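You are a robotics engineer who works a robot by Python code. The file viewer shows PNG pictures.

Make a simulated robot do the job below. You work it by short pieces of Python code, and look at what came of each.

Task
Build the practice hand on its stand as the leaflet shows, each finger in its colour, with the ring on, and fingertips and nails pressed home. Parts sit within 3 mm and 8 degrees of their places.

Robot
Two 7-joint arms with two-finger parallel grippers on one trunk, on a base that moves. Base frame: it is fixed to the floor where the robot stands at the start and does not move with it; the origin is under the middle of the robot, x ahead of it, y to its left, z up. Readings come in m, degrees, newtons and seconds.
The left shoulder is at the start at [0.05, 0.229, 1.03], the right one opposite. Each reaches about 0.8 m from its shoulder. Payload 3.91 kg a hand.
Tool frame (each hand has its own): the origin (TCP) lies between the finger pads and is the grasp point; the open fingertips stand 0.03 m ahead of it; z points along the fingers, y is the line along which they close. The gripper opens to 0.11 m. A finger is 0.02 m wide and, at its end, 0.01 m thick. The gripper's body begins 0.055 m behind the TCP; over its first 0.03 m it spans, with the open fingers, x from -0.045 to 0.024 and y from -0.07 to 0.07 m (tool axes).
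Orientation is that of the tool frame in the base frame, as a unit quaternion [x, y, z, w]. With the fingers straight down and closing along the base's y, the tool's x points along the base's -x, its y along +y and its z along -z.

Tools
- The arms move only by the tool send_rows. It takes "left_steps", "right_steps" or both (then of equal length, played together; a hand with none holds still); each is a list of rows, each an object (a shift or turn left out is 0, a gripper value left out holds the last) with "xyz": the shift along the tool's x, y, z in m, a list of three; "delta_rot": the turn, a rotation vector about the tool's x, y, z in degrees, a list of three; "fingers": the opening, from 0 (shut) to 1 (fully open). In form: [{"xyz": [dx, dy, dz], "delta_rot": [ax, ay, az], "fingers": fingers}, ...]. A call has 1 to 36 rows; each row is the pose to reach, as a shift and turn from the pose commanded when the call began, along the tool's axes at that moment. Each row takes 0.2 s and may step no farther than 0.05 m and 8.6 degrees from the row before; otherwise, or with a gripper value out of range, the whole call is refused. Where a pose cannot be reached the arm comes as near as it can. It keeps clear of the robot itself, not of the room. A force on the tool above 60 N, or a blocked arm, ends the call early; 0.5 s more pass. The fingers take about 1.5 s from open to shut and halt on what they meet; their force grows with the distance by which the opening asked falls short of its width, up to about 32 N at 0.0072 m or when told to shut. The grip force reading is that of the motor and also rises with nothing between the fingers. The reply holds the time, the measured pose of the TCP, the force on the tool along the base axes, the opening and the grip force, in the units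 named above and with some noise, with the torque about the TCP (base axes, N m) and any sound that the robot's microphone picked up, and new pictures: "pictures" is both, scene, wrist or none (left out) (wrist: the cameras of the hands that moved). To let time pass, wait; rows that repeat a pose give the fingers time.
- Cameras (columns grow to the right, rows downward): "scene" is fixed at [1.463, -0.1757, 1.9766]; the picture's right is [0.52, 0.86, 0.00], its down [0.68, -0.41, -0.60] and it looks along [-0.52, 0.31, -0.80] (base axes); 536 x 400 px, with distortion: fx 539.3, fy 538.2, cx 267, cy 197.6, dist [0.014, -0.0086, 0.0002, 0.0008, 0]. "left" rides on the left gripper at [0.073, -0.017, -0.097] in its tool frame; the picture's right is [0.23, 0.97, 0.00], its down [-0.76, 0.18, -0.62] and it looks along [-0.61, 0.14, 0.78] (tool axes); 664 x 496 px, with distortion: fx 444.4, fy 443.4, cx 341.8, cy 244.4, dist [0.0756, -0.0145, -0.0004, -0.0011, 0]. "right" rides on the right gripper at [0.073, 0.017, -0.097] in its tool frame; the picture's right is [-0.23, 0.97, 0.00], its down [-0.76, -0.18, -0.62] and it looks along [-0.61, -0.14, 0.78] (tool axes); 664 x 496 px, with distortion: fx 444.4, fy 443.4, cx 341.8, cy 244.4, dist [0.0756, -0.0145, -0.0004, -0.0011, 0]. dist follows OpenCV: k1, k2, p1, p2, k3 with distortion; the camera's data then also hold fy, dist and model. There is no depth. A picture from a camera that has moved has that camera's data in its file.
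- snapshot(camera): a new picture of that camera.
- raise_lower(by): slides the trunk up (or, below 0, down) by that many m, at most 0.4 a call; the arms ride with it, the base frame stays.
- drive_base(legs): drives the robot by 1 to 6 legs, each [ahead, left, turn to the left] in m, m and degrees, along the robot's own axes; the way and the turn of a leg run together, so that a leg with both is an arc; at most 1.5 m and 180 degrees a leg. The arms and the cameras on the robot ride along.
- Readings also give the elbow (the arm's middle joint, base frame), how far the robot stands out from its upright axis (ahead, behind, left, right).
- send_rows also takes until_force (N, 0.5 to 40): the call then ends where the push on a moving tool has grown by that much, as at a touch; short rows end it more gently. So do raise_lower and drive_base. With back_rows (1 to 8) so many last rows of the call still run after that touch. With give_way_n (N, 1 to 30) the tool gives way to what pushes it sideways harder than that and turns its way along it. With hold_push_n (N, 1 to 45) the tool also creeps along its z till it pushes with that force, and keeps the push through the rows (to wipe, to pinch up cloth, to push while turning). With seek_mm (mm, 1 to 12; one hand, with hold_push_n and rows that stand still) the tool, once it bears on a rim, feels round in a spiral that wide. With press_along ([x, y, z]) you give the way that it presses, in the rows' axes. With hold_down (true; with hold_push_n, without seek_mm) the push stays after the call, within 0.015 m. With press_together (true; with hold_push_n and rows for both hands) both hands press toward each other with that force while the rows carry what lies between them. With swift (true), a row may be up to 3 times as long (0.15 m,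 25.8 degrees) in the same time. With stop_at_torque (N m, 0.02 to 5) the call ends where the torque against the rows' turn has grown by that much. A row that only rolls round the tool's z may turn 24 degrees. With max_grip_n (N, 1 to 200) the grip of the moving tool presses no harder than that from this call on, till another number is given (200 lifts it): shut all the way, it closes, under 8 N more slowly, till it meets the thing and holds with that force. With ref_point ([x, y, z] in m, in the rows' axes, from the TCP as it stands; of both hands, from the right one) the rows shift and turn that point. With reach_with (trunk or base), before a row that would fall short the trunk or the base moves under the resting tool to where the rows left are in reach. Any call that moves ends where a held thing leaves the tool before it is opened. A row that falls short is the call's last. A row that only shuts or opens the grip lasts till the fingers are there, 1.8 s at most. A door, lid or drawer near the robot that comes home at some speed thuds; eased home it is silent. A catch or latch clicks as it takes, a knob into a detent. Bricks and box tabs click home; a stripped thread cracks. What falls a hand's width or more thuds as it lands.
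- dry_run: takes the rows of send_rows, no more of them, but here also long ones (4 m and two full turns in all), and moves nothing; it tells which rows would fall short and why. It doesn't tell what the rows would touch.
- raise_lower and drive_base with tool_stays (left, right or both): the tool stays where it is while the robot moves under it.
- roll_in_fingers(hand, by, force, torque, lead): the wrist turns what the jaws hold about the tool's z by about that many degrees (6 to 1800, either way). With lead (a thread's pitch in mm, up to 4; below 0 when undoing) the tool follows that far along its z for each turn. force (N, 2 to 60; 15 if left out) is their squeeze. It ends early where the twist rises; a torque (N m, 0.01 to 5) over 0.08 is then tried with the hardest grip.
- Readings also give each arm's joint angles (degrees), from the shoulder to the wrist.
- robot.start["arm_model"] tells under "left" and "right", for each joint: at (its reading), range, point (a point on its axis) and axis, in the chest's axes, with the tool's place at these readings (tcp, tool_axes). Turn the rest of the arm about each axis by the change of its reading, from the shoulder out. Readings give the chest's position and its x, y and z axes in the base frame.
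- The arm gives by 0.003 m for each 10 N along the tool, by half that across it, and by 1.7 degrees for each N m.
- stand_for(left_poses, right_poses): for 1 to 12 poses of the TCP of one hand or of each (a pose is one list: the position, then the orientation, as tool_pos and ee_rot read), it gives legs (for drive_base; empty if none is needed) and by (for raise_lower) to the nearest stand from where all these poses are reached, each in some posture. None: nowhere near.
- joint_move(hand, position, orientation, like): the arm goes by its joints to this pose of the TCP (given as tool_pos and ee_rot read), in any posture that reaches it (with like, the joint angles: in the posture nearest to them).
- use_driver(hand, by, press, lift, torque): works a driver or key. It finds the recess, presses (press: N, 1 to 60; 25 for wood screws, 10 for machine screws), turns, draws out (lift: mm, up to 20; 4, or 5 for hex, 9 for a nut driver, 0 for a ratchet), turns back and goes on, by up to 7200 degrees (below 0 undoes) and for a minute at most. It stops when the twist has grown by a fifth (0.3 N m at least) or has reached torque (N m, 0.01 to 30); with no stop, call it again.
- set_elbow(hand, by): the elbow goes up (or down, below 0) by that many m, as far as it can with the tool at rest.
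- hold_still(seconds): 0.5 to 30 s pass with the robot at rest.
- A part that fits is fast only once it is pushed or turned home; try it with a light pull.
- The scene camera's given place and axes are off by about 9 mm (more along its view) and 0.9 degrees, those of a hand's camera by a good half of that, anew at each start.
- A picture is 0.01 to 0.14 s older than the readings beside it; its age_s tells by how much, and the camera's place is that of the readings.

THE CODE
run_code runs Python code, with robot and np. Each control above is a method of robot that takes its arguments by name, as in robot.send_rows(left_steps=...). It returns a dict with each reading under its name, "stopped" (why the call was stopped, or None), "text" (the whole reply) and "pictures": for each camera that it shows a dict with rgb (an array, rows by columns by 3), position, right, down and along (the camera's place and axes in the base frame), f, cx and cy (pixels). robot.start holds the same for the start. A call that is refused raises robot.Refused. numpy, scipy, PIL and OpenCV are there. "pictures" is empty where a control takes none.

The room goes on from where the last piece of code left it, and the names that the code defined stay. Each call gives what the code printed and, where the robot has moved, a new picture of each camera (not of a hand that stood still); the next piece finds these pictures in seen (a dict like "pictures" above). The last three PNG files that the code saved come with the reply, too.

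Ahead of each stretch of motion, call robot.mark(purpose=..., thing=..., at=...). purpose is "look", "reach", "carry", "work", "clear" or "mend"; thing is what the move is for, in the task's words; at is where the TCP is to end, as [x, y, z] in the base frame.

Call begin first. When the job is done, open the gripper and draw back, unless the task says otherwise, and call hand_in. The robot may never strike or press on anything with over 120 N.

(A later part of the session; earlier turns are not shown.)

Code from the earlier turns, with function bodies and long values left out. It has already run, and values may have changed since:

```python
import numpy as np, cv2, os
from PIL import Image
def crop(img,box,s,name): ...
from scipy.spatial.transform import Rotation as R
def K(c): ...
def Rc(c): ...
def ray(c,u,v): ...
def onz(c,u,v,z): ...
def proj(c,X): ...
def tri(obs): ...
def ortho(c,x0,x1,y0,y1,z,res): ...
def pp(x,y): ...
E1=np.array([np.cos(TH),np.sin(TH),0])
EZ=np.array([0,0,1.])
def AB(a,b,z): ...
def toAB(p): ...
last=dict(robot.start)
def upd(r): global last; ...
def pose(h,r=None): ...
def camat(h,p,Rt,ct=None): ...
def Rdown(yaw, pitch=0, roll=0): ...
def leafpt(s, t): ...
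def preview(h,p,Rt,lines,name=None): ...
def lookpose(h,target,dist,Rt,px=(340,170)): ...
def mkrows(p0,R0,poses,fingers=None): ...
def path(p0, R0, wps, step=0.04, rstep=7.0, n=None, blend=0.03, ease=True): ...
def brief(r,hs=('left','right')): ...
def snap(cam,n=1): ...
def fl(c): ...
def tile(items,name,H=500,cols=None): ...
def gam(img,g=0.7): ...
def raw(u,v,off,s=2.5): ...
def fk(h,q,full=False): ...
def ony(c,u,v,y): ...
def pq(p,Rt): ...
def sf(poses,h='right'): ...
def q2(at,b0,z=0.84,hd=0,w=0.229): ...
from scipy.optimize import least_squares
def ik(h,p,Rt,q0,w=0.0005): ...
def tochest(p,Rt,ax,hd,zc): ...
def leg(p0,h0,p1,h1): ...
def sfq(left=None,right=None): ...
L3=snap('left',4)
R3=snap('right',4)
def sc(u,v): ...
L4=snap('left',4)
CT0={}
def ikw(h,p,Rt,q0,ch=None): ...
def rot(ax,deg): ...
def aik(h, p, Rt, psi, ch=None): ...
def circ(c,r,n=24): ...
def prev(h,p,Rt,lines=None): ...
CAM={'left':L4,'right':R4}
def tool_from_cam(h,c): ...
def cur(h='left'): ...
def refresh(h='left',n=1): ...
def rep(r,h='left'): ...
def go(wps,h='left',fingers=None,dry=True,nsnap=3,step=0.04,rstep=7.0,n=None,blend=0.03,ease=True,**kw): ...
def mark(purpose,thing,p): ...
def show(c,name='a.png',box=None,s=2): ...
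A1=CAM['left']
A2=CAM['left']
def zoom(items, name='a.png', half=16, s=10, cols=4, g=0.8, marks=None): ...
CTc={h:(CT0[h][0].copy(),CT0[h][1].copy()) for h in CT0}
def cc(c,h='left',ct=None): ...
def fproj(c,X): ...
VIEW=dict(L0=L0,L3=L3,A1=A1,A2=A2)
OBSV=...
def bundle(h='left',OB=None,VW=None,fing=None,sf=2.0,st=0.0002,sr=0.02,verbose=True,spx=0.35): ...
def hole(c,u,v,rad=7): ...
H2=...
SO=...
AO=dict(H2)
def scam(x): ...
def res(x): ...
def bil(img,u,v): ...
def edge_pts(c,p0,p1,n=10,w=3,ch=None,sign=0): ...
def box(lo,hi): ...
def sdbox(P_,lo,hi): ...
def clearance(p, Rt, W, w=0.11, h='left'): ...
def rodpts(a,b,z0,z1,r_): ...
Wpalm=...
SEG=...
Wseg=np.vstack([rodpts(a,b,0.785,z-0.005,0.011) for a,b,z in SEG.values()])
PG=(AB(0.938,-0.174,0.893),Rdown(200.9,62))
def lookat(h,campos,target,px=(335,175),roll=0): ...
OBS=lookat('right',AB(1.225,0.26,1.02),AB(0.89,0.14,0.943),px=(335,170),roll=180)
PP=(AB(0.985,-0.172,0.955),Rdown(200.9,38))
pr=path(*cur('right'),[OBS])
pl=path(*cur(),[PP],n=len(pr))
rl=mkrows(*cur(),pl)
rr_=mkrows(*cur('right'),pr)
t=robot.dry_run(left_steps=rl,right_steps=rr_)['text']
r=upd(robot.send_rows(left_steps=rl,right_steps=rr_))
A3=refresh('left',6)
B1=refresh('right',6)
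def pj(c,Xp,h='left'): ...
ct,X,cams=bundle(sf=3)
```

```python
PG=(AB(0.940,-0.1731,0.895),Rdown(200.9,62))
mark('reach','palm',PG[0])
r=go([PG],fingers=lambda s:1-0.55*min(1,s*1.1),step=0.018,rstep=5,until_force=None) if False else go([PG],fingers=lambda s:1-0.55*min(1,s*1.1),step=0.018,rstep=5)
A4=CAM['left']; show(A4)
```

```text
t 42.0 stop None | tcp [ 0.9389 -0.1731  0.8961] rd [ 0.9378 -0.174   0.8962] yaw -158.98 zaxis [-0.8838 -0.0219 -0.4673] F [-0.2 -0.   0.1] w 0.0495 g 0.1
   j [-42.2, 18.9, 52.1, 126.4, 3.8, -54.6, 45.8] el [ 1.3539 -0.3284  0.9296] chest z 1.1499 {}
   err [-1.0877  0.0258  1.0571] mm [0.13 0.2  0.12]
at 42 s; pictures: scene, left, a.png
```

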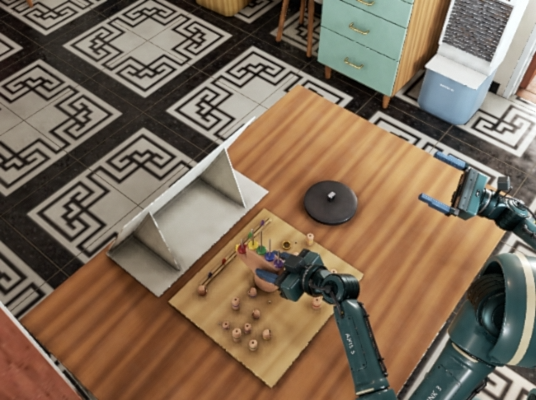

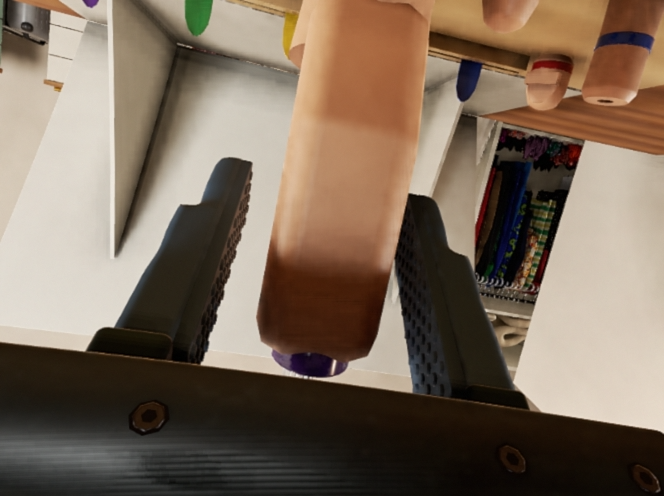

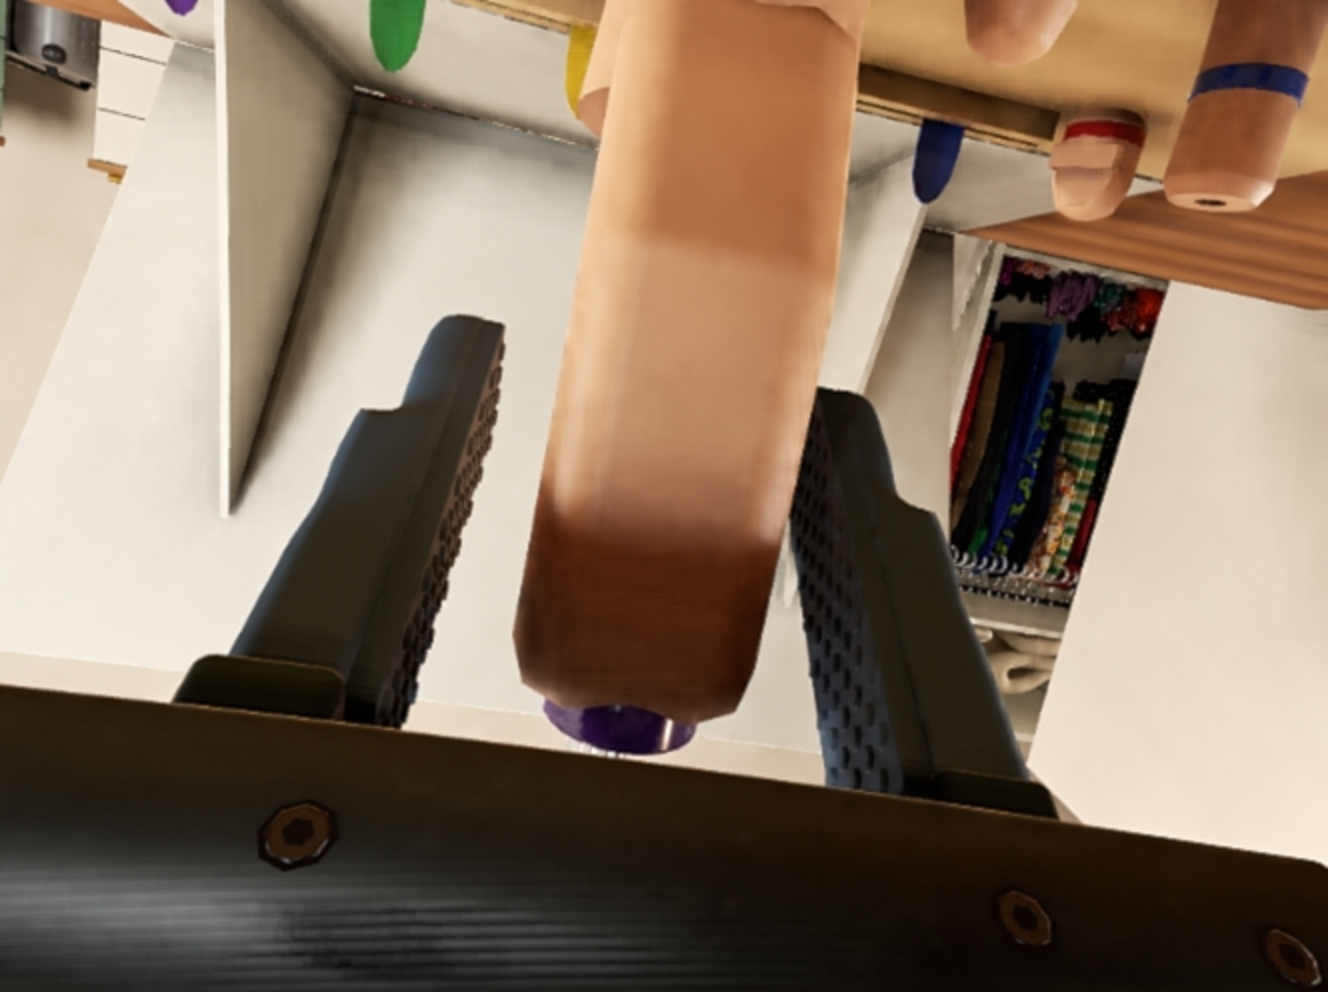

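```python
cA4=cc(A4)
def ona(c,u,v,a):
    o,d=ray(c,u,v); return o+d*(a-o@E1)/(d@E1)
for a_,b_ in (((286,150),(260,300)),((415,150),(381,320))):
    e=edge_pts(A4,a_,b_,n=5,w=4); print(np.array([toAB(ona(cA4,*q,0.961)) for q in e]))
def grip(f,h='left',nsnap=3,**kw):
    r=upd(robot.send_rows(**{h+'_steps':[{'fingers':float(f)}]},**kw)); refresh(h,nsnap); rep(r,h); return r
r=grip(0); A5=CAM['left']; print(r['left_moment'])
Image.fromarray(np.hstack([A4['rgb'],A5['rgb']])).save('a.png')
```

```text
[[ 0.961  -0.1569  0.8679]
 [ 0.961  -0.1569  0.8762]
 [ 0.961  -0.1568  0.8848]
 [ 0.961  -0.1568  0.8936]
 [ 0.961  -0.1568  0.9027]]
[[ 0.961  -0.185   0.8621]
 [ 0.961  -0.186   0.8718]
 [ 0.961  -0.1861  0.8818]
 [ 0.961  -0.1861  0.8923]
 [ 0.961  -0.1862  0.9031]]
t 42.7 stop None | tcp [ 0.9388 -0.1731  0.8962] rd [ 0.9377 -0.1741  0.8963] yaw -158.98 zaxis [-0.8844 -0.0223 -0.4662] F [ 0.3  0.3 -0.9] w 0.0319 g 32.3
   j [-42.2, 18.9, 52.1, 126.4, 3.7, -54.6, 45.8] el [ 1.3539 -0.3284  0.9296] chest z 1.1499 {'left_mean force': [0.57, -0.02, 0.05], 'right_mean force': [0.05, 0.05, -0.14]}
[-0.02, 0.03, 0.01]
at 43 s; pictures: scene, left, a.png
```

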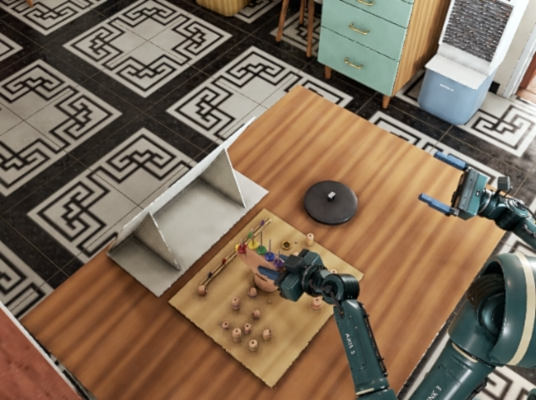

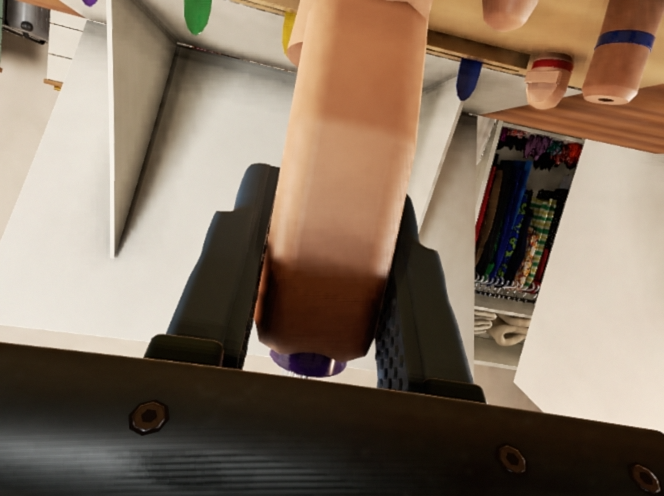

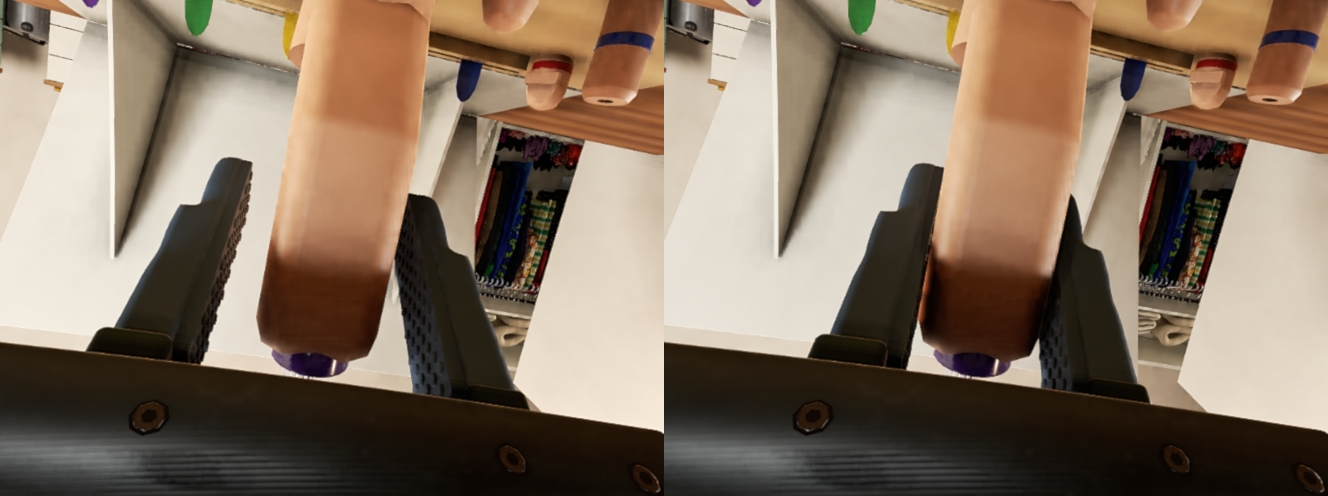

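```python
def Rz(d): return rot((0,0,1),d)
p,Rt=cur(); o=AB(0.9148,-0.1737,0.7865); oT=Rt.T@(o-p); print(oT); oT[1]=0
RP=Rt.copy(); yawP=np.degrees(np.arctan2(Rt[1,1],Rt[0,1]))-90
def palm_pose(a,b,z,hd):
    Rn=Rz(hd-yawP)@RP; return AB(a,b,z)-Rn@oT,Rn
wps=[palm_pose(0.9148,-0.1737,0.852,yawP),palm_pose(0.892,0.10,0.852,110),palm_pose(0.8906,0.1293,0.831,104.2)]
for p_,R_ in path(p,Rt,wps,step=0.03,blend=0.02): print(toAB(p_+R_@oT),clearance(p_,R_,Wseg,0.032).round(3))
mark('carry','palm',wps[-1][0])
r=go(wps,step=0.03,blend=0.02,nsnap=4); A6=CAM['left']; B2=refresh('right',8); print(r['left_moment'])
show(B2,box=(180,0,460,360),s=3)
```

```text
[0.0859 0.0002 0.0724]
[ 0.9148 -0.1735  0.8011] [0.085 0.09  0.037 0.124]
[ 0.9148 -0.1736  0.8302] [0.108 0.119 0.064 0.152]
[ 0.9134 -0.1655  0.8491] [0.128 0.138 0.083 0.17 ]
[ 0.9106 -0.1469  0.852 ] [0.14  0.141 0.085 0.172]
[ 0.9077 -0.1255  0.852 ] [0.138 0.142 0.085 0.17 ]
[ 0.9051 -0.1042  0.852 ] [0.128 0.143 0.084 0.169]
[ 0.9027 -0.083   0.852 ] [0.12  0.145 0.084 0.167]
[ 0.9007 -0.062   0.852 ] [0.115 0.148 0.085 0.166]
[ 0.899  -0.0411  0.852 ] [0.113 0.151 0.088 0.165]
[ 0.8975 -0.0205  0.852 ] [0.114 0.15  0.093 0.166]
[ 0.8962 -0.0001  0.852 ] [0.116 0.15  0.099 0.168]
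[0.8952 0.02   0.852 ] [0.12  0.145 0.101 0.172]
[0.8943 0.0397 0.852 ] [0.127 0.142 0.099 0.178]
[0.8935 0.0592 0.852 ] [0.135 0.14  0.098 0.185]
[0.8928 0.0784 0.852 ] [0.143 0.141 0.098 0.184]
[0.8923 0.0967 0.8504] [0.149 0.139 0.09  0.178]
[0.891  0.1199 0.8377] [0.147 0.127 0.072 0.162]
[0.8906 0.1293 0.831 ] [0.146 0.121 0.065 0.155]
t 46.8 stop None | tcp [0.8889 0.1048 0.943 ] rd [0.8882 0.1037 0.9441] yaw -255.73 zaxis [ 0.082   0.8824 -0.4632] F [-0.4  0.4 -1.5] w 0.0319 g 32.0
   j [-5.6, 66.7, 14.4, 75.2, 122.0, -59.7, -69.8] el [ 1.11   -0.2494  1.035 ] chest z 1.1507 {}
   err [ 0.817  -0.6462  2.2987] mm [0.19 0.05 0.07]
[-0.06, -0.02, -0.02]
at 47 s; pictures: scene, left, a.png
```

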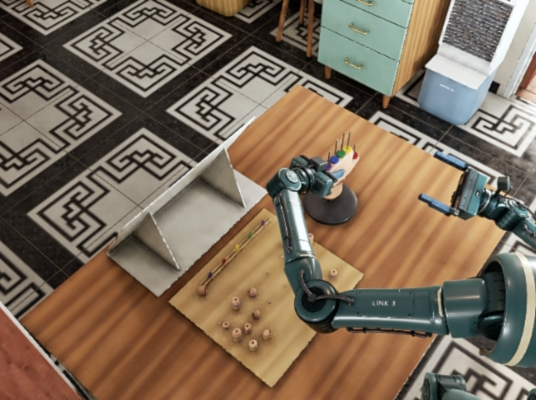

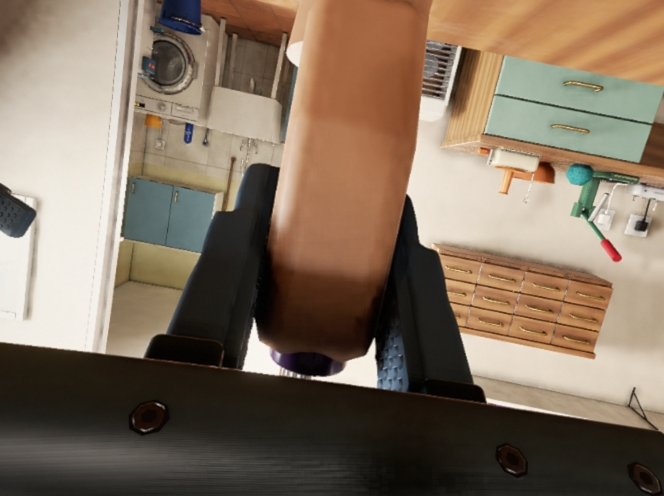

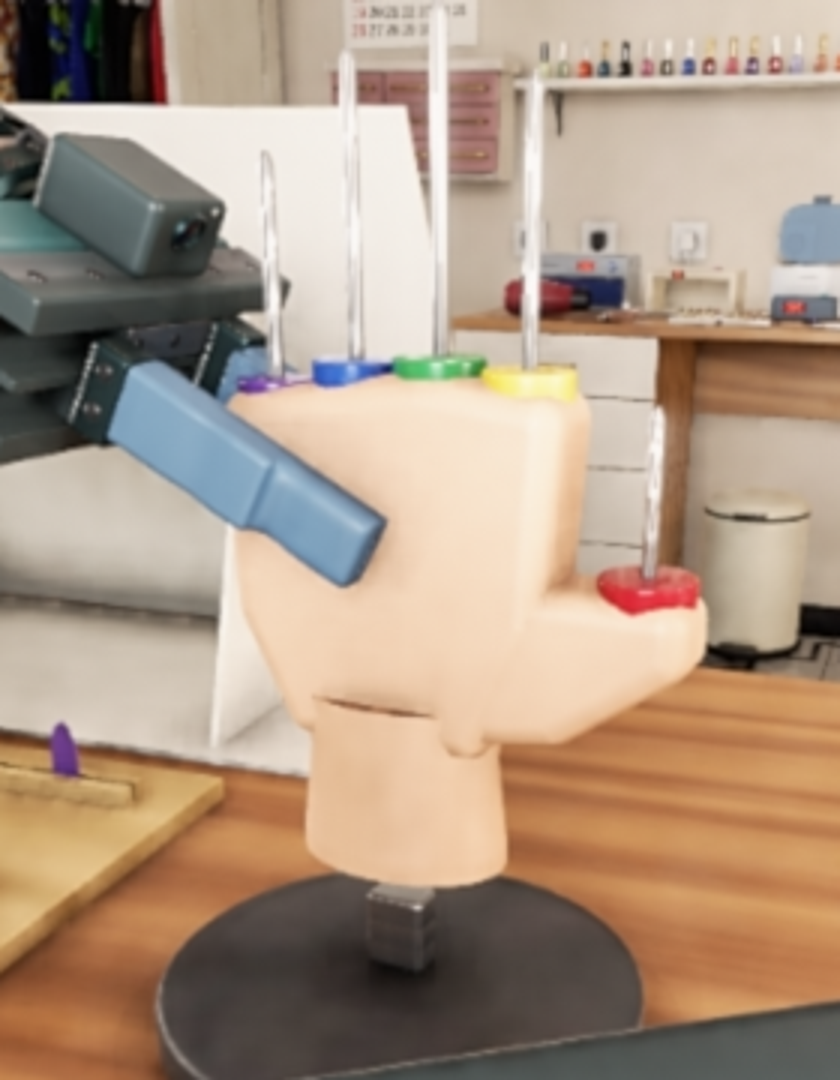

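```python
zoom([(B1,201,242),(B1,165,238),(B1,64,154),(B1,15,85),(B1,74,193),(B1,34,153),(B1,27,34),(B1,314,36)],half=12,s=13)
zoom([(B2,315,290)],name='b.png',half=50,s=10,g=1.0)
print(B1['position'],B2['position'])
```

```text
[1.0685 0.6537 1.0161] [1.0672 0.6531 1.0176]
at 47 s; pictures: a.png, b.png
```

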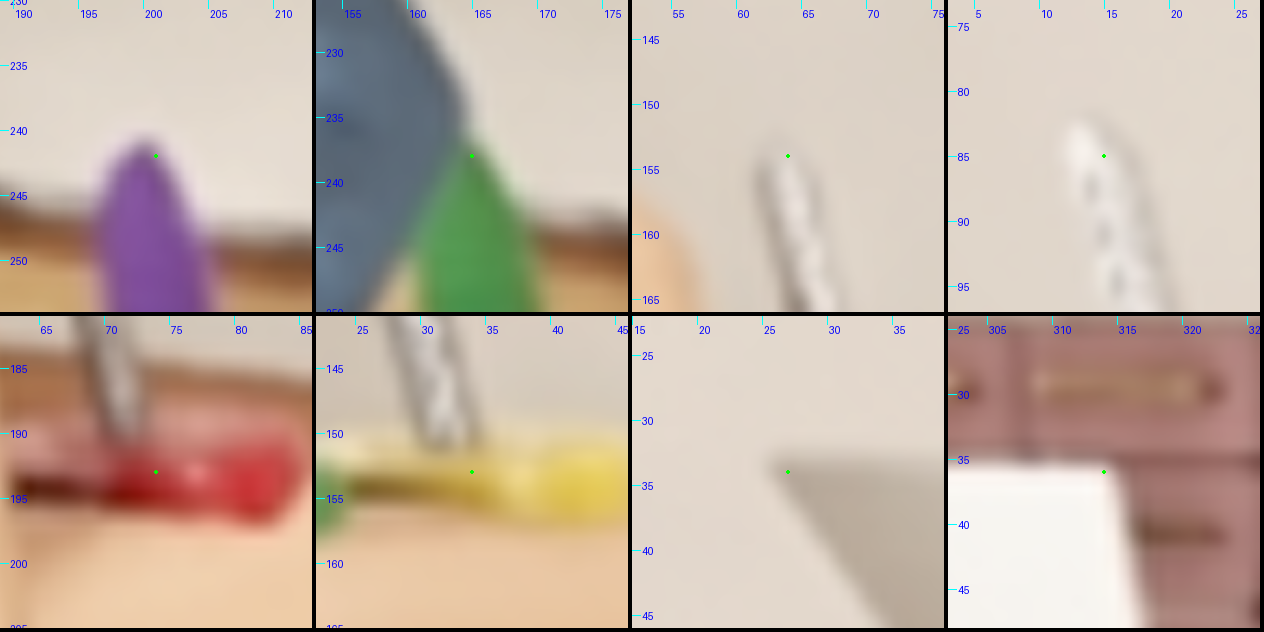

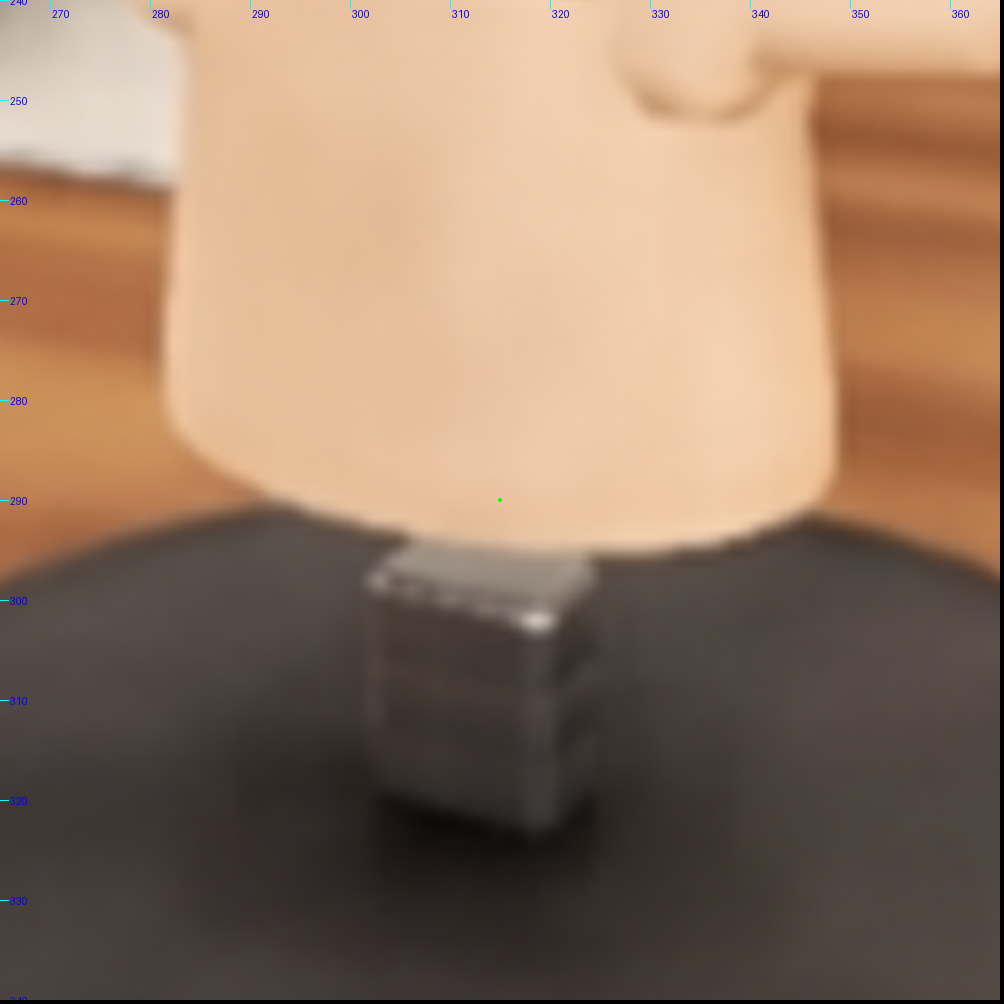

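```python
cA2=cc(A2)
def res(x):
    c=scam(x); out=[x[:3]/9,x[3:]/0.9]
    for n,uv in SO.items():
        Xn=X[n] if n in X else tri([(c,*uv),(cA2,*AO[n])])[0]
        out.append((fproj(c,Xn)[0]-uv)/0.3)
    return np.concatenate(out)
s=least_squares(res,np.zeros(6)); SC=scam(s.x); print(s.x,s.cost)
PT={n:tri([(SC,*SO[n]),(cA2,*AO[n])])[0] for n in AO}
for n in PT: print(n,toAB(PT[n]))
BO=[(B1,X['peg'],(313.4,297.4),.3),(B1,X['leafc'],(305,261),.7),(B1,X['trayc'],(254,259),.5),(B1,X['y1'],(149.5,288.6),.5),(B1,X['np'],(200.3,240.5),.5),(B1,X['ng'],(165,236.7),.7),(B1,PT['tr'],(63.2,152.3),1.2),(B1,PT['dy'],(32.3,151),1.0),(R3,X['leafc'],(604,69),1.0)]
def rct(x): return (CT0['right'][0]+x[:3]*1e-3,CT0['right'][1]@R.from_rotvec(np.radians(x[3:6])).as_matrix())
def resR(x): return np.concatenate([(fproj(cc(c,'right',rct(x)),Xp)[0]-uv)/sg for c,Xp,uv,sg in BO]+[x[:3]/6,x[3:]/0.7])
s=least_squares(resR,np.zeros(6)); print(s.x,s.fun.round(1),np.sqrt(np.diag(np.linalg.inv(s.jac.T@s.jac)))); CTc['right']=rct(s.x)
cB2=cc(B2,'right')
HD=104.2; UH=np.array([np.cos(np.radians(HD)),np.sin(np.radians(HD)),0]); NH=np.array([UH[1],-UH[0],0]); PEG=X['peg'].copy()
def onplane(c,u,v,P0,n):
    o,d=ray(c,u,v); return o+d*((P0-o)@n)/(d@n)
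def hs(Xp): return np.array([(Xp-PEG)@UH,(Xp-PEG)@NH,Xp[2]])
eL=edge_pts(B2,(282.3,263),(281.4,278),n=6); eR=edge_pts(B2,(346.8,263),(348.4,282),n=6)
for v in (266,272,278):
    u=(np.interp(v,eL[:,1],eL[:,0])+np.interp(v,eR[:,1],eR[:,0]))/2; print(v,u,hs(onplane(cB2,u,v,PEG,NH))*1000)
print('peg',hs(onplane(cB2,313.1,297.0,PEG,NH))*1000)
p,Rt=cur(); print('wrist by tool',hs(p+Rt@oT)*1000)
for nm,a_,b_ in (('purple',(269,60),(272,115)),('blue',(295.7,25),(298.3,112)),('green',(326.3,10),(326.7,112)),('yellow',(358,35),(356.7,115)),('red',(399,145),(397,185))): print(nm,hs(onplane(cB2,*a_,PEG,NH))*1000,hs(onplane(cB2,*b_,PEG,NH))*1000)
```

```text
[  8.6572  -1.6718 -11.3621   0.3491  -0.3528  -0.3554] 6.863986451574616
b2 [ 1.0304 -0.0553  0.8126]
r1 [ 1.0468 -0.1456  0.8215]
g2 [ 0.9985 -0.3183  0.8146]
g1 [ 0.9581 -0.326   0.8307]
p1 [ 0.9635 -0.2971  0.8163]
p2 [ 0.9195 -0.3214  0.8025]
dp [ 0.9512 -0.173   0.9211]
db [ 0.9268 -0.1736  0.9262]
dg [ 0.9029 -0.1745  0.9282]
dy [ 0.8786 -0.1749  0.926 ]
tp [ 0.9515 -0.1723  0.9753]
tb [ 0.9267 -0.1733  0.9966]
tr [ 0.8461 -0.1754  0.9193]
[-8.3766  7.4563  5.2486 -0.0612  0.0564 -0.0803] [ 0.1  0.6  0.2  0.3  0.2  0.9  0.5 -1.2 -0.4  0.8 -1.8 -1.8  0.4  0.3
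  0.9 -0.  -0.5 -1.1 -1.4  1.2  0.9 -0.1  0.1 -0.1] [1.3932 0.8512 0.7235 0.1495 0.1036 0.0939]
266 314.46070686288425 [  2.1749   0.     853.3556]
272 314.567087976975 [  2.2013  -0.     847.6322]
278 314.9187711817543 [  2.4702   0.     841.8983]
peg [  0.4079   0.     822.6802]
wrist by tool [ -0.251    0.8262 833.3792]
purple [ -33.3719    0.     1016.0376] [-33.3346  -0.     976.8509]
blue [  -9.6456    0.     1038.6726] [ -9.6925  -0.     980.3191]
green [  14.4584   -0.     1047.1753] [ 14.3826  -0.     981.5153]
yellow [  38.1185   -0.     1031.8954] [ 38.4785  -0.     980.5899]
red [ 71.4966   0.     961.7266] [ 71.7989   0.     932.731 ]
at 47 s; pictures: none, as the robot has not moved
```

```python
p,Rt=cur(); d=-0.0021*UH-0.0008*NH
wps=[(p+d-0.008*EZ,Rt),(p+d-0.040*EZ,Rt)]
mark('carry','palm onto the stand',wps[-1][0])
r=go(wps,step=0.005,blend=0.002,until_force=5,nsnap=3); B3=refresh('right',6); print(r['left_moment'])
p,Rt=cur(); print('wrist by tool',hs(p+Rt@oT)*1000)
show(B3,box=(180,0,460,360),s=3)
```

```text
t 49.4 stop stopped in row 10 (left hand): the force on the tool changed by as much as was asked; the commanded pose now lies on the row's line, as far along as the tool got | tcp [0.8882 0.105  0.9053] rd [0.8882 0.1024 0.9069] yaw -255.75 zaxis [ 0.0814  0.8825 -0.4632] F [ 2.9  1.2 -2.2] w 0.0319 g 31.9
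   j [-3.3, 62.8, 11.7, 71.8, 120.3, -60.0, -74.1] el [ 1.1169 -0.2382  1.012 ] chest z 1.1506 {'heard': 'snap', 'stopped in row 10 (left hand)': "the force on the tool changed by as much as was asked; the commanded pose now lies on the row's line, as far along as the tool got"}
   err [0.3113 2.2813 2.2401] mm [-0.02  0.11 -0.02]
[-0.1, 0.0, -0.04]
wrist by tool [ -0.0451  -0.0844 795.6203]
at 49 s; pictures: scene, left, a.png
```

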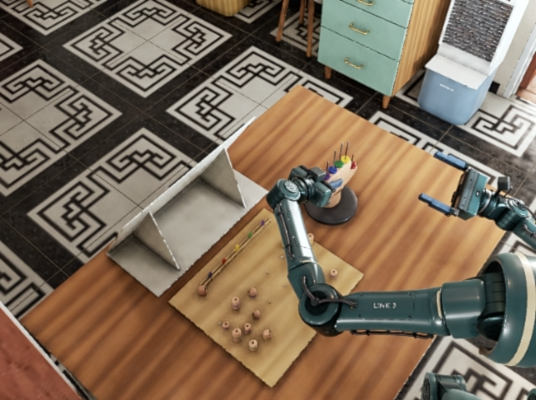

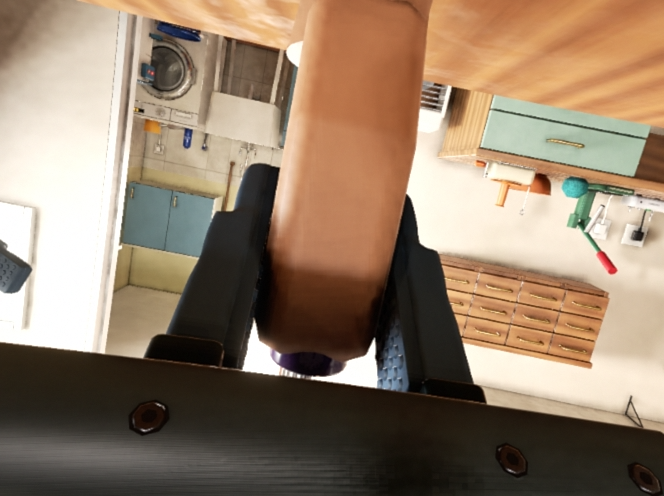

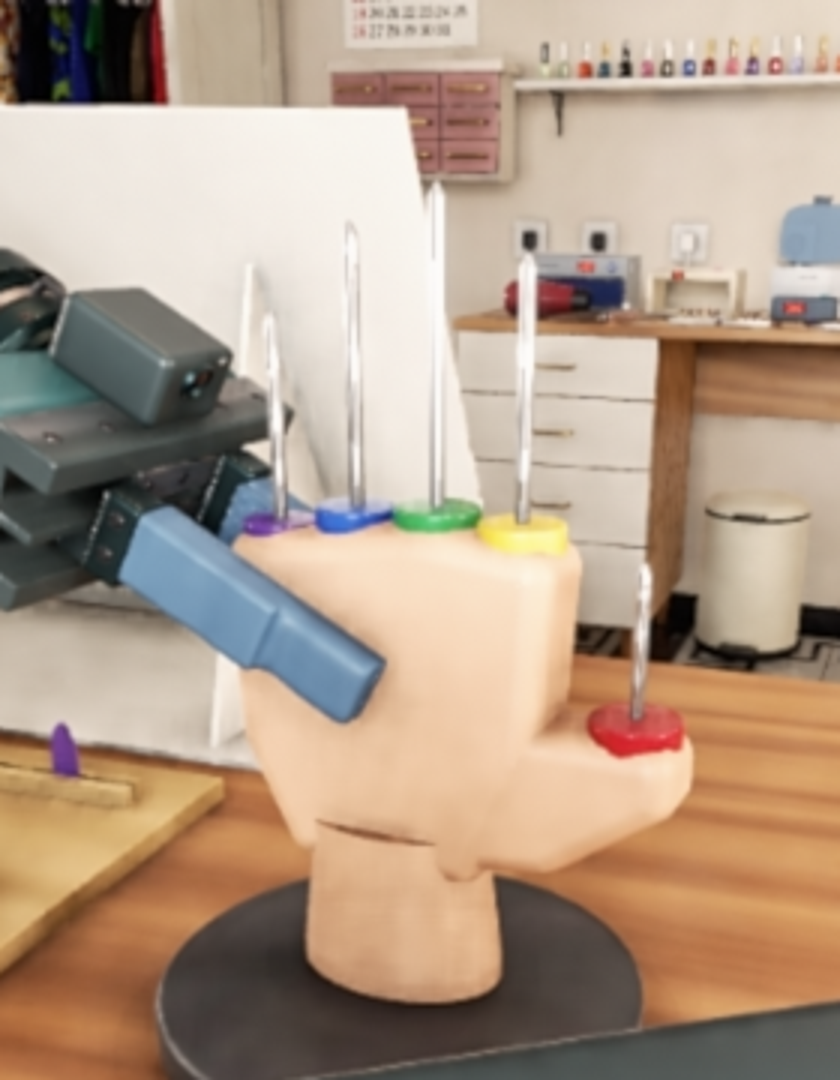

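```python
cB3=cc(B3,'right'); print(B3['position'],B2['position'])
def linecentre(c,u,v,w=6):
    eL=edge_pts(c,(u-w/2,v-2),(u-w/2,v+2),n=3,w=w/2); eR=edge_pts(c,(u+w/2,v-2),(u+w/2,v+2),n=3,w=w/2); return (eL.mean(0)+eR.mean(0))/2
for c,cB in((B2,cB2),(B3,cB3)):
    eL=edge_pts(c,(232.5,329),(232.5,335),n=4); eR=edge_pts(c,(394,331),(394,337),n=4); print('stand',hs(onplane(cB,*((eL.mean(0)+eR.mean(0))/2),PEG,NH))*1000)
eL=edge_pts(B3,(283,295),(282.3,312),n=6); eR=edge_pts(B3,(345.5,300),(347,316),n=6)
for v in (300,306,312):
    u=(np.interp(v,eL[:,1],eL[:,0])+np.interp(v,eR[:,1],eR[:,0]))/2; print(v,u,hs(onplane(cB3,u,v,PEG,NH))*1000)
zoom([(B3,310,120)],half=70,s=8,g=1.3); zoom([(B3,393,218),(B3,315,310)],name='b.png',half=40,s=8,g=1.3)
print(last['text'])
```

```text
[1.0672 0.6535 1.0176] [1.0672 0.6531 1.0176]
stand [  0.3734   0.     785.3021]
stand [  0.5383   0.     785.3255]
300 313.482589946889 [  1.044    0.     819.7955]
306 313.7425300705145 [  1.2238   0.     813.7437]
312 313.83023664289016 [  1.2312   0.     807.5869]
time_s: 49.4
left_tool_pos: [0.8031, 0.393, 0.9069]
left_ee_rot: [0.676, -0.524, -0.408, -0.318]
left_contact_force: [2.3, 2.1, -2.2]
left_moment: [-0.1, 0.0, -0.04]
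left_gripper_width: 0.0319
left_finger_force: 31.9
left_joint angles: [-3.3, 62.8, 11.7, 71.8, 120.3, -60.0, -74.1]
left_elbow: [1.1323, 0.1483, 1.012]
right_tool_pos: [0.9793, 0.5825, 0.9722]
right_ee_rot: [0.263, -0.534, 0.174, 0.784]
right_contact_force: [0.5, 0.0, -0.5]
right_moment: [-0.01, 0.02, 0.01]
right_gripper_width: 0.11
right_finger_force: 0.1
right_joint angles: [35.4, -16.4, -48.8, 58.2, -46.7, 32.1, -125.1]
right_elbow: [1.4197, 0.7386, 0.9158]
left joints allow a turn about the tool's z of: [100.0, -260.0]
trunk travel left (down, up): [-0.371, 0.132]
robot x, y, heading: [1.5073, 0.4925, 138.8]
stands out: [0.532, 0.295, 0.69, 0.295]
chest position: [1.5091, 0.4903, 1.1506]
chest axes: [[-0.7572, 0.6532, -0.0002], [-0.6532, -0.7572, 0.0002], [0.0, 0.0003, 1.0]]
heard: snap
stopped in row 10 (left hand): the force on the tool changed by as much as was asked; the commanded pose now lies on the row's line, as far along as the tool got
at 49 s; pictures: a.png, b.png
```

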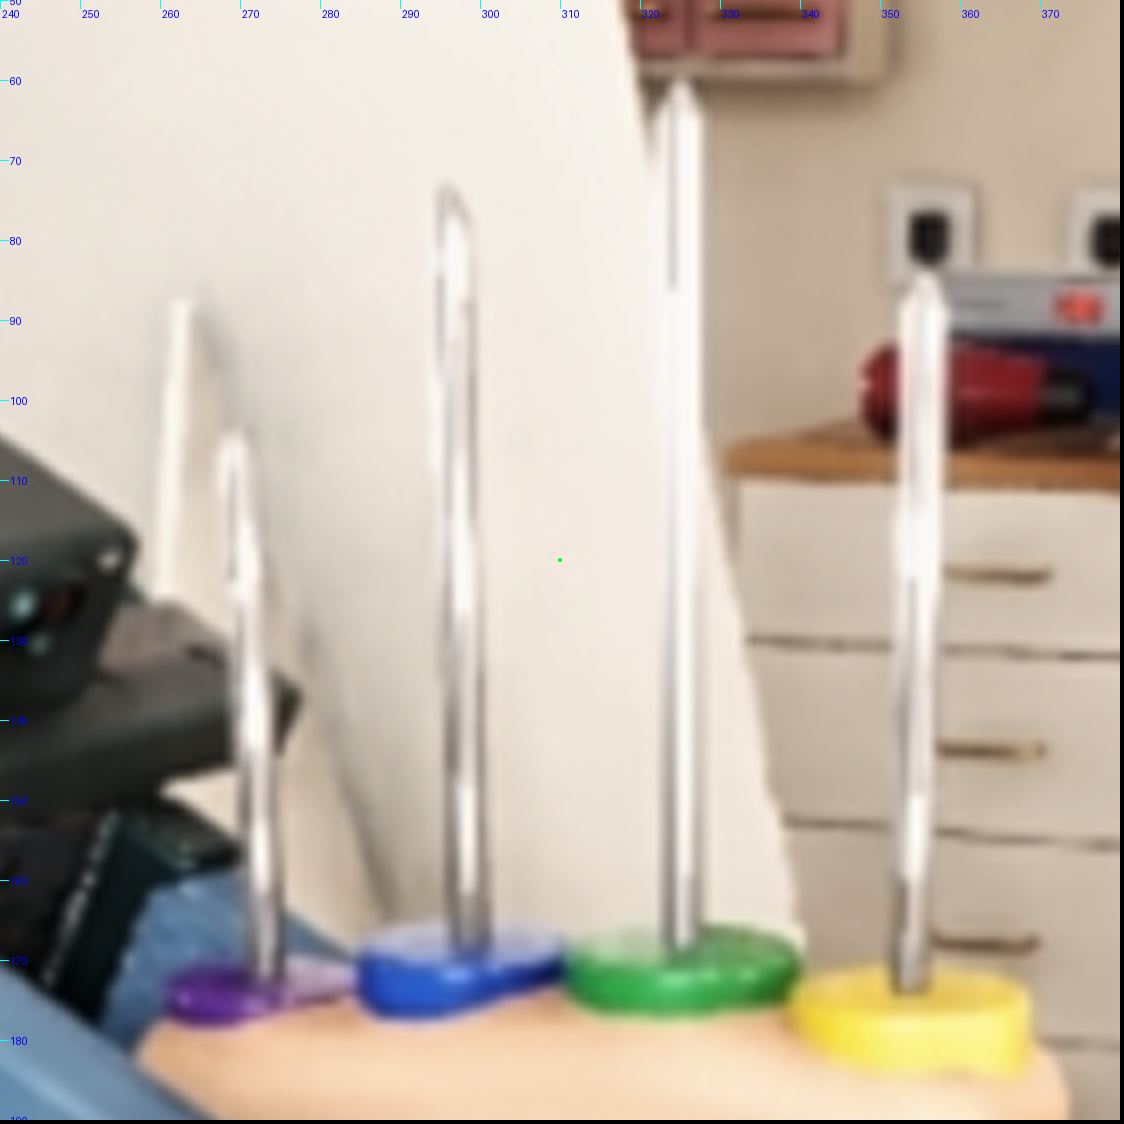

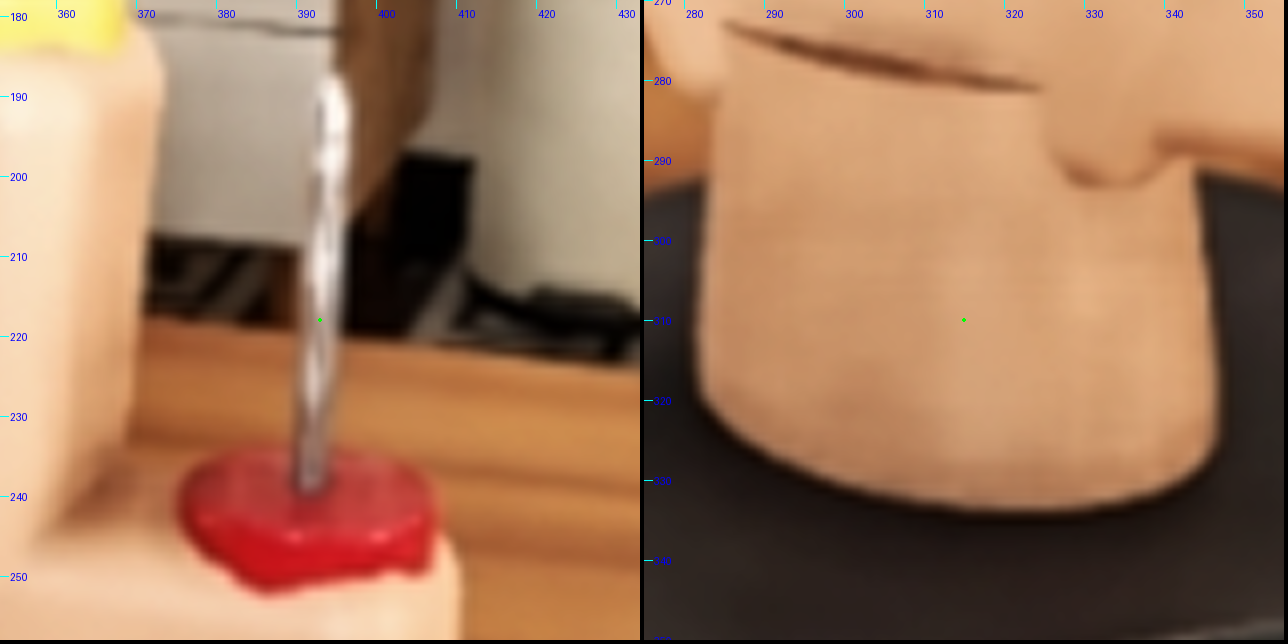

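```python
def shift(c0,c1,box):
    x0,y0,x1,y1=box; a=c0['rgb'][y0:y1,x0:x1].mean(2).astype(np.float32); b=c1['rgb'][y0:y1,x0:x1].mean(2).astype(np.float32)
    W=np.eye(2,3,dtype=np.float32); cc_,W=cv2.findTransformECC(a,b,W,cv2.MOTION_TRANSLATION,(3,100,1e-6),None,3); return W[:,2].round(2),round(cc_,3)
for c in (B2,B3):
    print('near',shift(B1,c,(185,232,230,275)),'stand',shift(B1,c,(370,300,405,338)),'far',shift(B1,c,(420,10,500,110)),'finger',shift(B1,c,(520,110,600,200)))
    for Xp in (X['np'],B1['position']+2*ray(B1,460,60)[1]): print('  predicted',(fproj(cc(c,'right'),Xp)-fproj(cc(B1,'right'),Xp)).round(2))
print('palm in grip',shift(A5,A6,(262,330,370,372)),shift(A6,CAM['left'],(262,330,370,372)))
```

```text
near (array([ 0.18, -0.56], dtype=float32), 0.984) stand (array([ 0.01, -0.12], dtype=float32), 0.99) far (array([ 0.47, -0.39], dtype=float32), 0.868) finger (array([ 0.08, -0.16], dtype=float32), 0.995)
  predicted [[-0.68  0.9 ]]
  predicted [[0.14 0.05]]
near (array([ 0.27, -0.44], dtype=float32), 0.903) stand (array([-0.29, -0.3 ], dtype=float32), 0.953) far (array([ 0.48, -0.25], dtype=float32), 0.881) finger (array([0.16, 0.03], dtype=float32), 0.995)
  predicted [[-0.84  0.95]]
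  predicted [[0.06 0.19]]
palm in grip (array([-0.3 , -0.46], dtype=float32), 0.96) (array([0.06, 0.01], dtype=float32), 0.999)
at 49 s; pictures: none, as the robot has not moved
```

```python
def compose(cmd,frm,to):
    return cmd[0]+cmd[1]@(frm[1].T@(to[0]-frm[0])),cmd[1]@frm[1].T@to[1]
tf=lambda c:tool_from_cam('left',c)
V1=(AB(0.985,0.09,0.97),Rdown(175,0)); V2=(AB(1.05,-0.10,1.04),Rdown(200,3))
chain={'L4':tf(L4)}; prevk='L4'; VIEW.update(L4=L4,A4=A4,A5=A5,A6=A6); A7=CAM['left']; VIEW['A7']=A7
for k,tg,fr in (('A1',V1,L4),('A2',V2,A1),('A3',PP,A2),('A4',PG,A3),('A6',palm_pose(0.8906,0.1293,0.831,104.2),A5)):
    chain[k]=compose(chain[prevk],tf(fr),tg); prevk=k
for k in chain: print(k,toAB(tf(VIEW[k])[0]-chain[k][0])*1000,np.degrees(R.from_matrix(tf(VIEW[k])[1]@chain[k][1].T).as_rotvec()).round(2))
zoom([(A4,196,35),(A4,464,101),(A4,91,6),(A4,605,101),(A4,113,258),(A3,108,335),(A4,177,43),(A3,179,176)],half=12,s=13)
```

```text
L4 [0. 0. 0.] [0. 0. 0.]
A1 [-0.6765  0.5281 -1.0573] [-0.01 -0.05 -0.15]
A2 [-1.9957 -0.2139 -0.8563] [ 0.44  0.18 -0.09]
A3 [-0.23    0.8122 -2.3946] [-0.19 -0.27 -0.13]
A4 [-1.1206  0.6639 -1.491 ] [-0.06 -0.07 -0.01]
A6 [-0.3538  0.0822  0.36  ] [0.06 0.02 0.06]
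at 49 s; pictures: a.png
```

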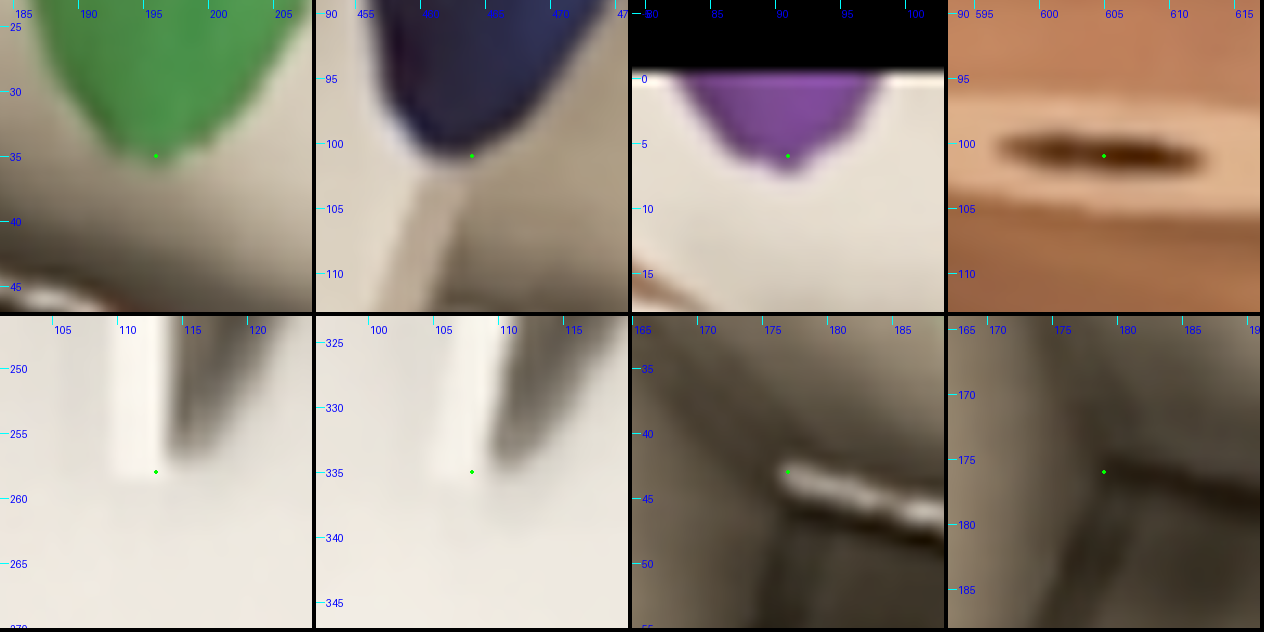

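```python
OBSV['ng'].append(('A4',195.9,36)); OBSV['nb'].append(('A4',462.6,101.7)); OBSV['np'].append(('A4',90.8,7.3))
OBSV['b1']=[('A3',*hole(A3,499,97,8)),('A4',604.8,100.8)]; OBSV['sup']=[('A4',113.6,257.6),('A3',109,335.3)]
def fake(c,p,Rt):
    d=camat('left',p,Rt,CT0['left']); d['rgb']=c['rgb']; return d
off=np.mean([tf(VIEW[k])[0]-chain[k][0] for k in chain],0); print(toAB(off))
VC=dict(VIEW)
for k in chain: VC[k]=fake(VIEW[k],chain[k][0]+off,tf(VIEW[k])[1])
OBn={n:[o for o in v if o[0] in chain] for n,v in OBSV.items()}; OBn={n:v for n,v in OBn.items() if len(v)>1}
for st in (0.0001,0.0005):
    print('reported',st); _=bundle(OB=OBn,VW=VIEW,sf=3,st=st,sr=0.04,verbose=False)
    print('chain',st); _=bundle(OB=OBn,VW=VC,sf=3,st=st,sr=0.04,verbose=False)
ct_,X_,cams_=bundle(sf=3,st=0.0008,sr=0.04)
for k in ('A1','A2','A3','A4'): print(k,(chain[k][0]+off-tf(VIEW[k])[0])*1000)
```

```text
[-0.0007  0.0003 -0.0009]
reported 0.0001
dt mm [8.8535 4.6068 0.2109] +- [0.5729 0.6098 0.6911] dr [ 0.1644 -0.3643  0.1243] +- [0.1928 0.0874 0.0915] cost 29.028469402853077 n 34
fing [[2.9, 0.0], [2.8, -0.2], [-4.1, -0.3], [-3.5, 2.6]]
chain 0.0001
dt mm [10.5544  3.6786  1.7103] +- [0.5762 0.5941 0.6902] dr [-0.5896 -0.2205  0.264 ] +- [0.1868 0.0858 0.0894] cost 21.17739266497375 n 34
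fing [[2.5, 2.1], [2.6, 1.4], [-3.7, 0.5], [-3.3, 2.9]]
reported 0.0005
dt mm [8.8411 4.2965 1.1771] +- [0.758  0.6287 0.9029] dr [-0.0675 -0.3095  0.187 ] +- [0.2779 0.1271 0.1148] cost 16.925488039393286 n 34
fing [[2.0, -0.1], [2.1, -0.2], [-2.9, -0.5], [-2.6, 2.5]]
chain 0.0005
dt mm [9.823  3.8414 1.3043] +- [0.7595 0.6406 0.9032] dr [-0.4162 -0.2287  0.1757] +- [0.2714 0.1227 0.1143] cost 15.61386518605633 n 34
fing [[2.6, 0.3], [2.7, -0.1], [-3.4, -0.4], [-3.1, 2.2]]
dt mm [8.3019 4.0756 0.6826] +- [0.7114 0.6185 0.7448] dr [ 0.168  -0.2918  0.2598] +- [0.1412 0.0804 0.0981] cost 18.1958458221901 n 51
peg [0.8905 0.1289 0.8215] [('A1', [-0.0, 0.0]), ('L3', [0.0, -0.0]), ('L0', [-0.0, -0.0])]
leafc [0.7347 0.0531 0.781 ] [('A1', [0.1, 0.1]), ('A2', [0.3, 0.5]), ('L3', [0.2, 0.5]), ('L0', [-0.1, -0.1]), ('A3', [-0.3, -0.9])]
trayc [ 0.7658 -0.0026  0.7879] [('A2', [-0.2, -0.2]), ('L3', [-0.0, 0.0]), ('L0', [0.0, 0.0]), ('A3', [0.1, 0.1])]
y1 [ 0.9274 -0.0146  0.8245] [('A1', [0.1, -0.1]), ('A2', [-0.0, 0.2]), ('L3', [-0.1, -0.1])]
y2 [ 0.9744 -0.0762  0.8096] [('A1', [0.0, 0.0]), ('A2', [0.0, -0.0])]
pin1 [ 0.9559 -0.0364  0.7967] [('A1', [-0.0, -0.0]), ('A2', [-0.0, 0.0])]
pin2 [ 0.901  -0.0365  0.796 ] [('A1', [-0.0, 0.1]), ('A2', [-0.0, -0.0]), ('L3', [0.1, -0.0])]
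pin3 [ 0.902  -0.0942  0.7971] [('A1', [0.0, 0.0]), ('A2', [0.0, -0.1])]
leafc2 [ 0.7394 -0.3659  0.7829] [('A3', [0.2, 0.1]), ('A2', [-0.2, -0.0])]
np [ 0.8005 -0.0526  0.8187] [('A3', [0.2, 0.2]), ('A2', [-0.2, 0.0]), ('L3', [0.1, -0.2]), ('A4', [-0.1, -0.1])]
ng [ 0.8014 -0.1027  0.8192] [('A3', [0.2, 0.3]), ('A2', [-0.1, -0.1]), ('A1', [-0.1, -0.2]), ('A4', [-0.0, 0.0])]
nb [ 0.8014 -0.2526  0.8188] [('A3', [0.3, -0.1]), ('A2', [0.2, 0.0]), ('A4', [-0.3, -0.1])]
p1 [ 0.9633 -0.2963  0.818 ] [('A2', [0.1, 0.0]), ('A3', [-0.1, -0.0])]
p2 [ 0.9205 -0.3199  0.8078] [('A2', [0.2, 0.0]), ('A3', [-0.1, -0.1])]
dp [ 0.951  -0.1728  0.9217] [('A2', [-0.2, -0.1]), ('A3', [0.1, 0.1])]
b1 [ 0.9014 -0.2685  0.8269] [('A3', [-0.3, 0.1]), ('A4', [0.2, 0.0])]
sup [ 0.6632 -0.0326  0.9843] [('A4', [0.4, 0.1]), ('A3', [-0.4, -0.1])]
A1 [ 0.01 -0.18 -0.25] [0.006 0.002 0.003]
A2 [-0.    0.8   0.67] [0.001 0.007 0.011]
A3 [-0.97 -0.17  0.06] [-0.02  -0.015 -0.042]
A4 [ 0.55  0.44 -0.45] [0.02  0.003 0.006]
L0 [-0.09 -0.26 -0.1 ] [-0.004  0.002 -0.003]
L3 [ 0.4  -0.57  0.1 ] [-0.01   0.004  0.019]
fing [[3.2, -0.1], [3.1, -0.1], [-2.2, -0.8], [-1.8, 2.3]]
A1 [ 0.0222 -0.2213  0.1507]
A2 [ 1.0181  0.9185 -0.0502]
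A3 [-0.3038 -0.6381  1.488 ]
A4 [ 0.4861 -0.2011  0.5845]
at 49 s; pictures: none, as the robot has not moved
```

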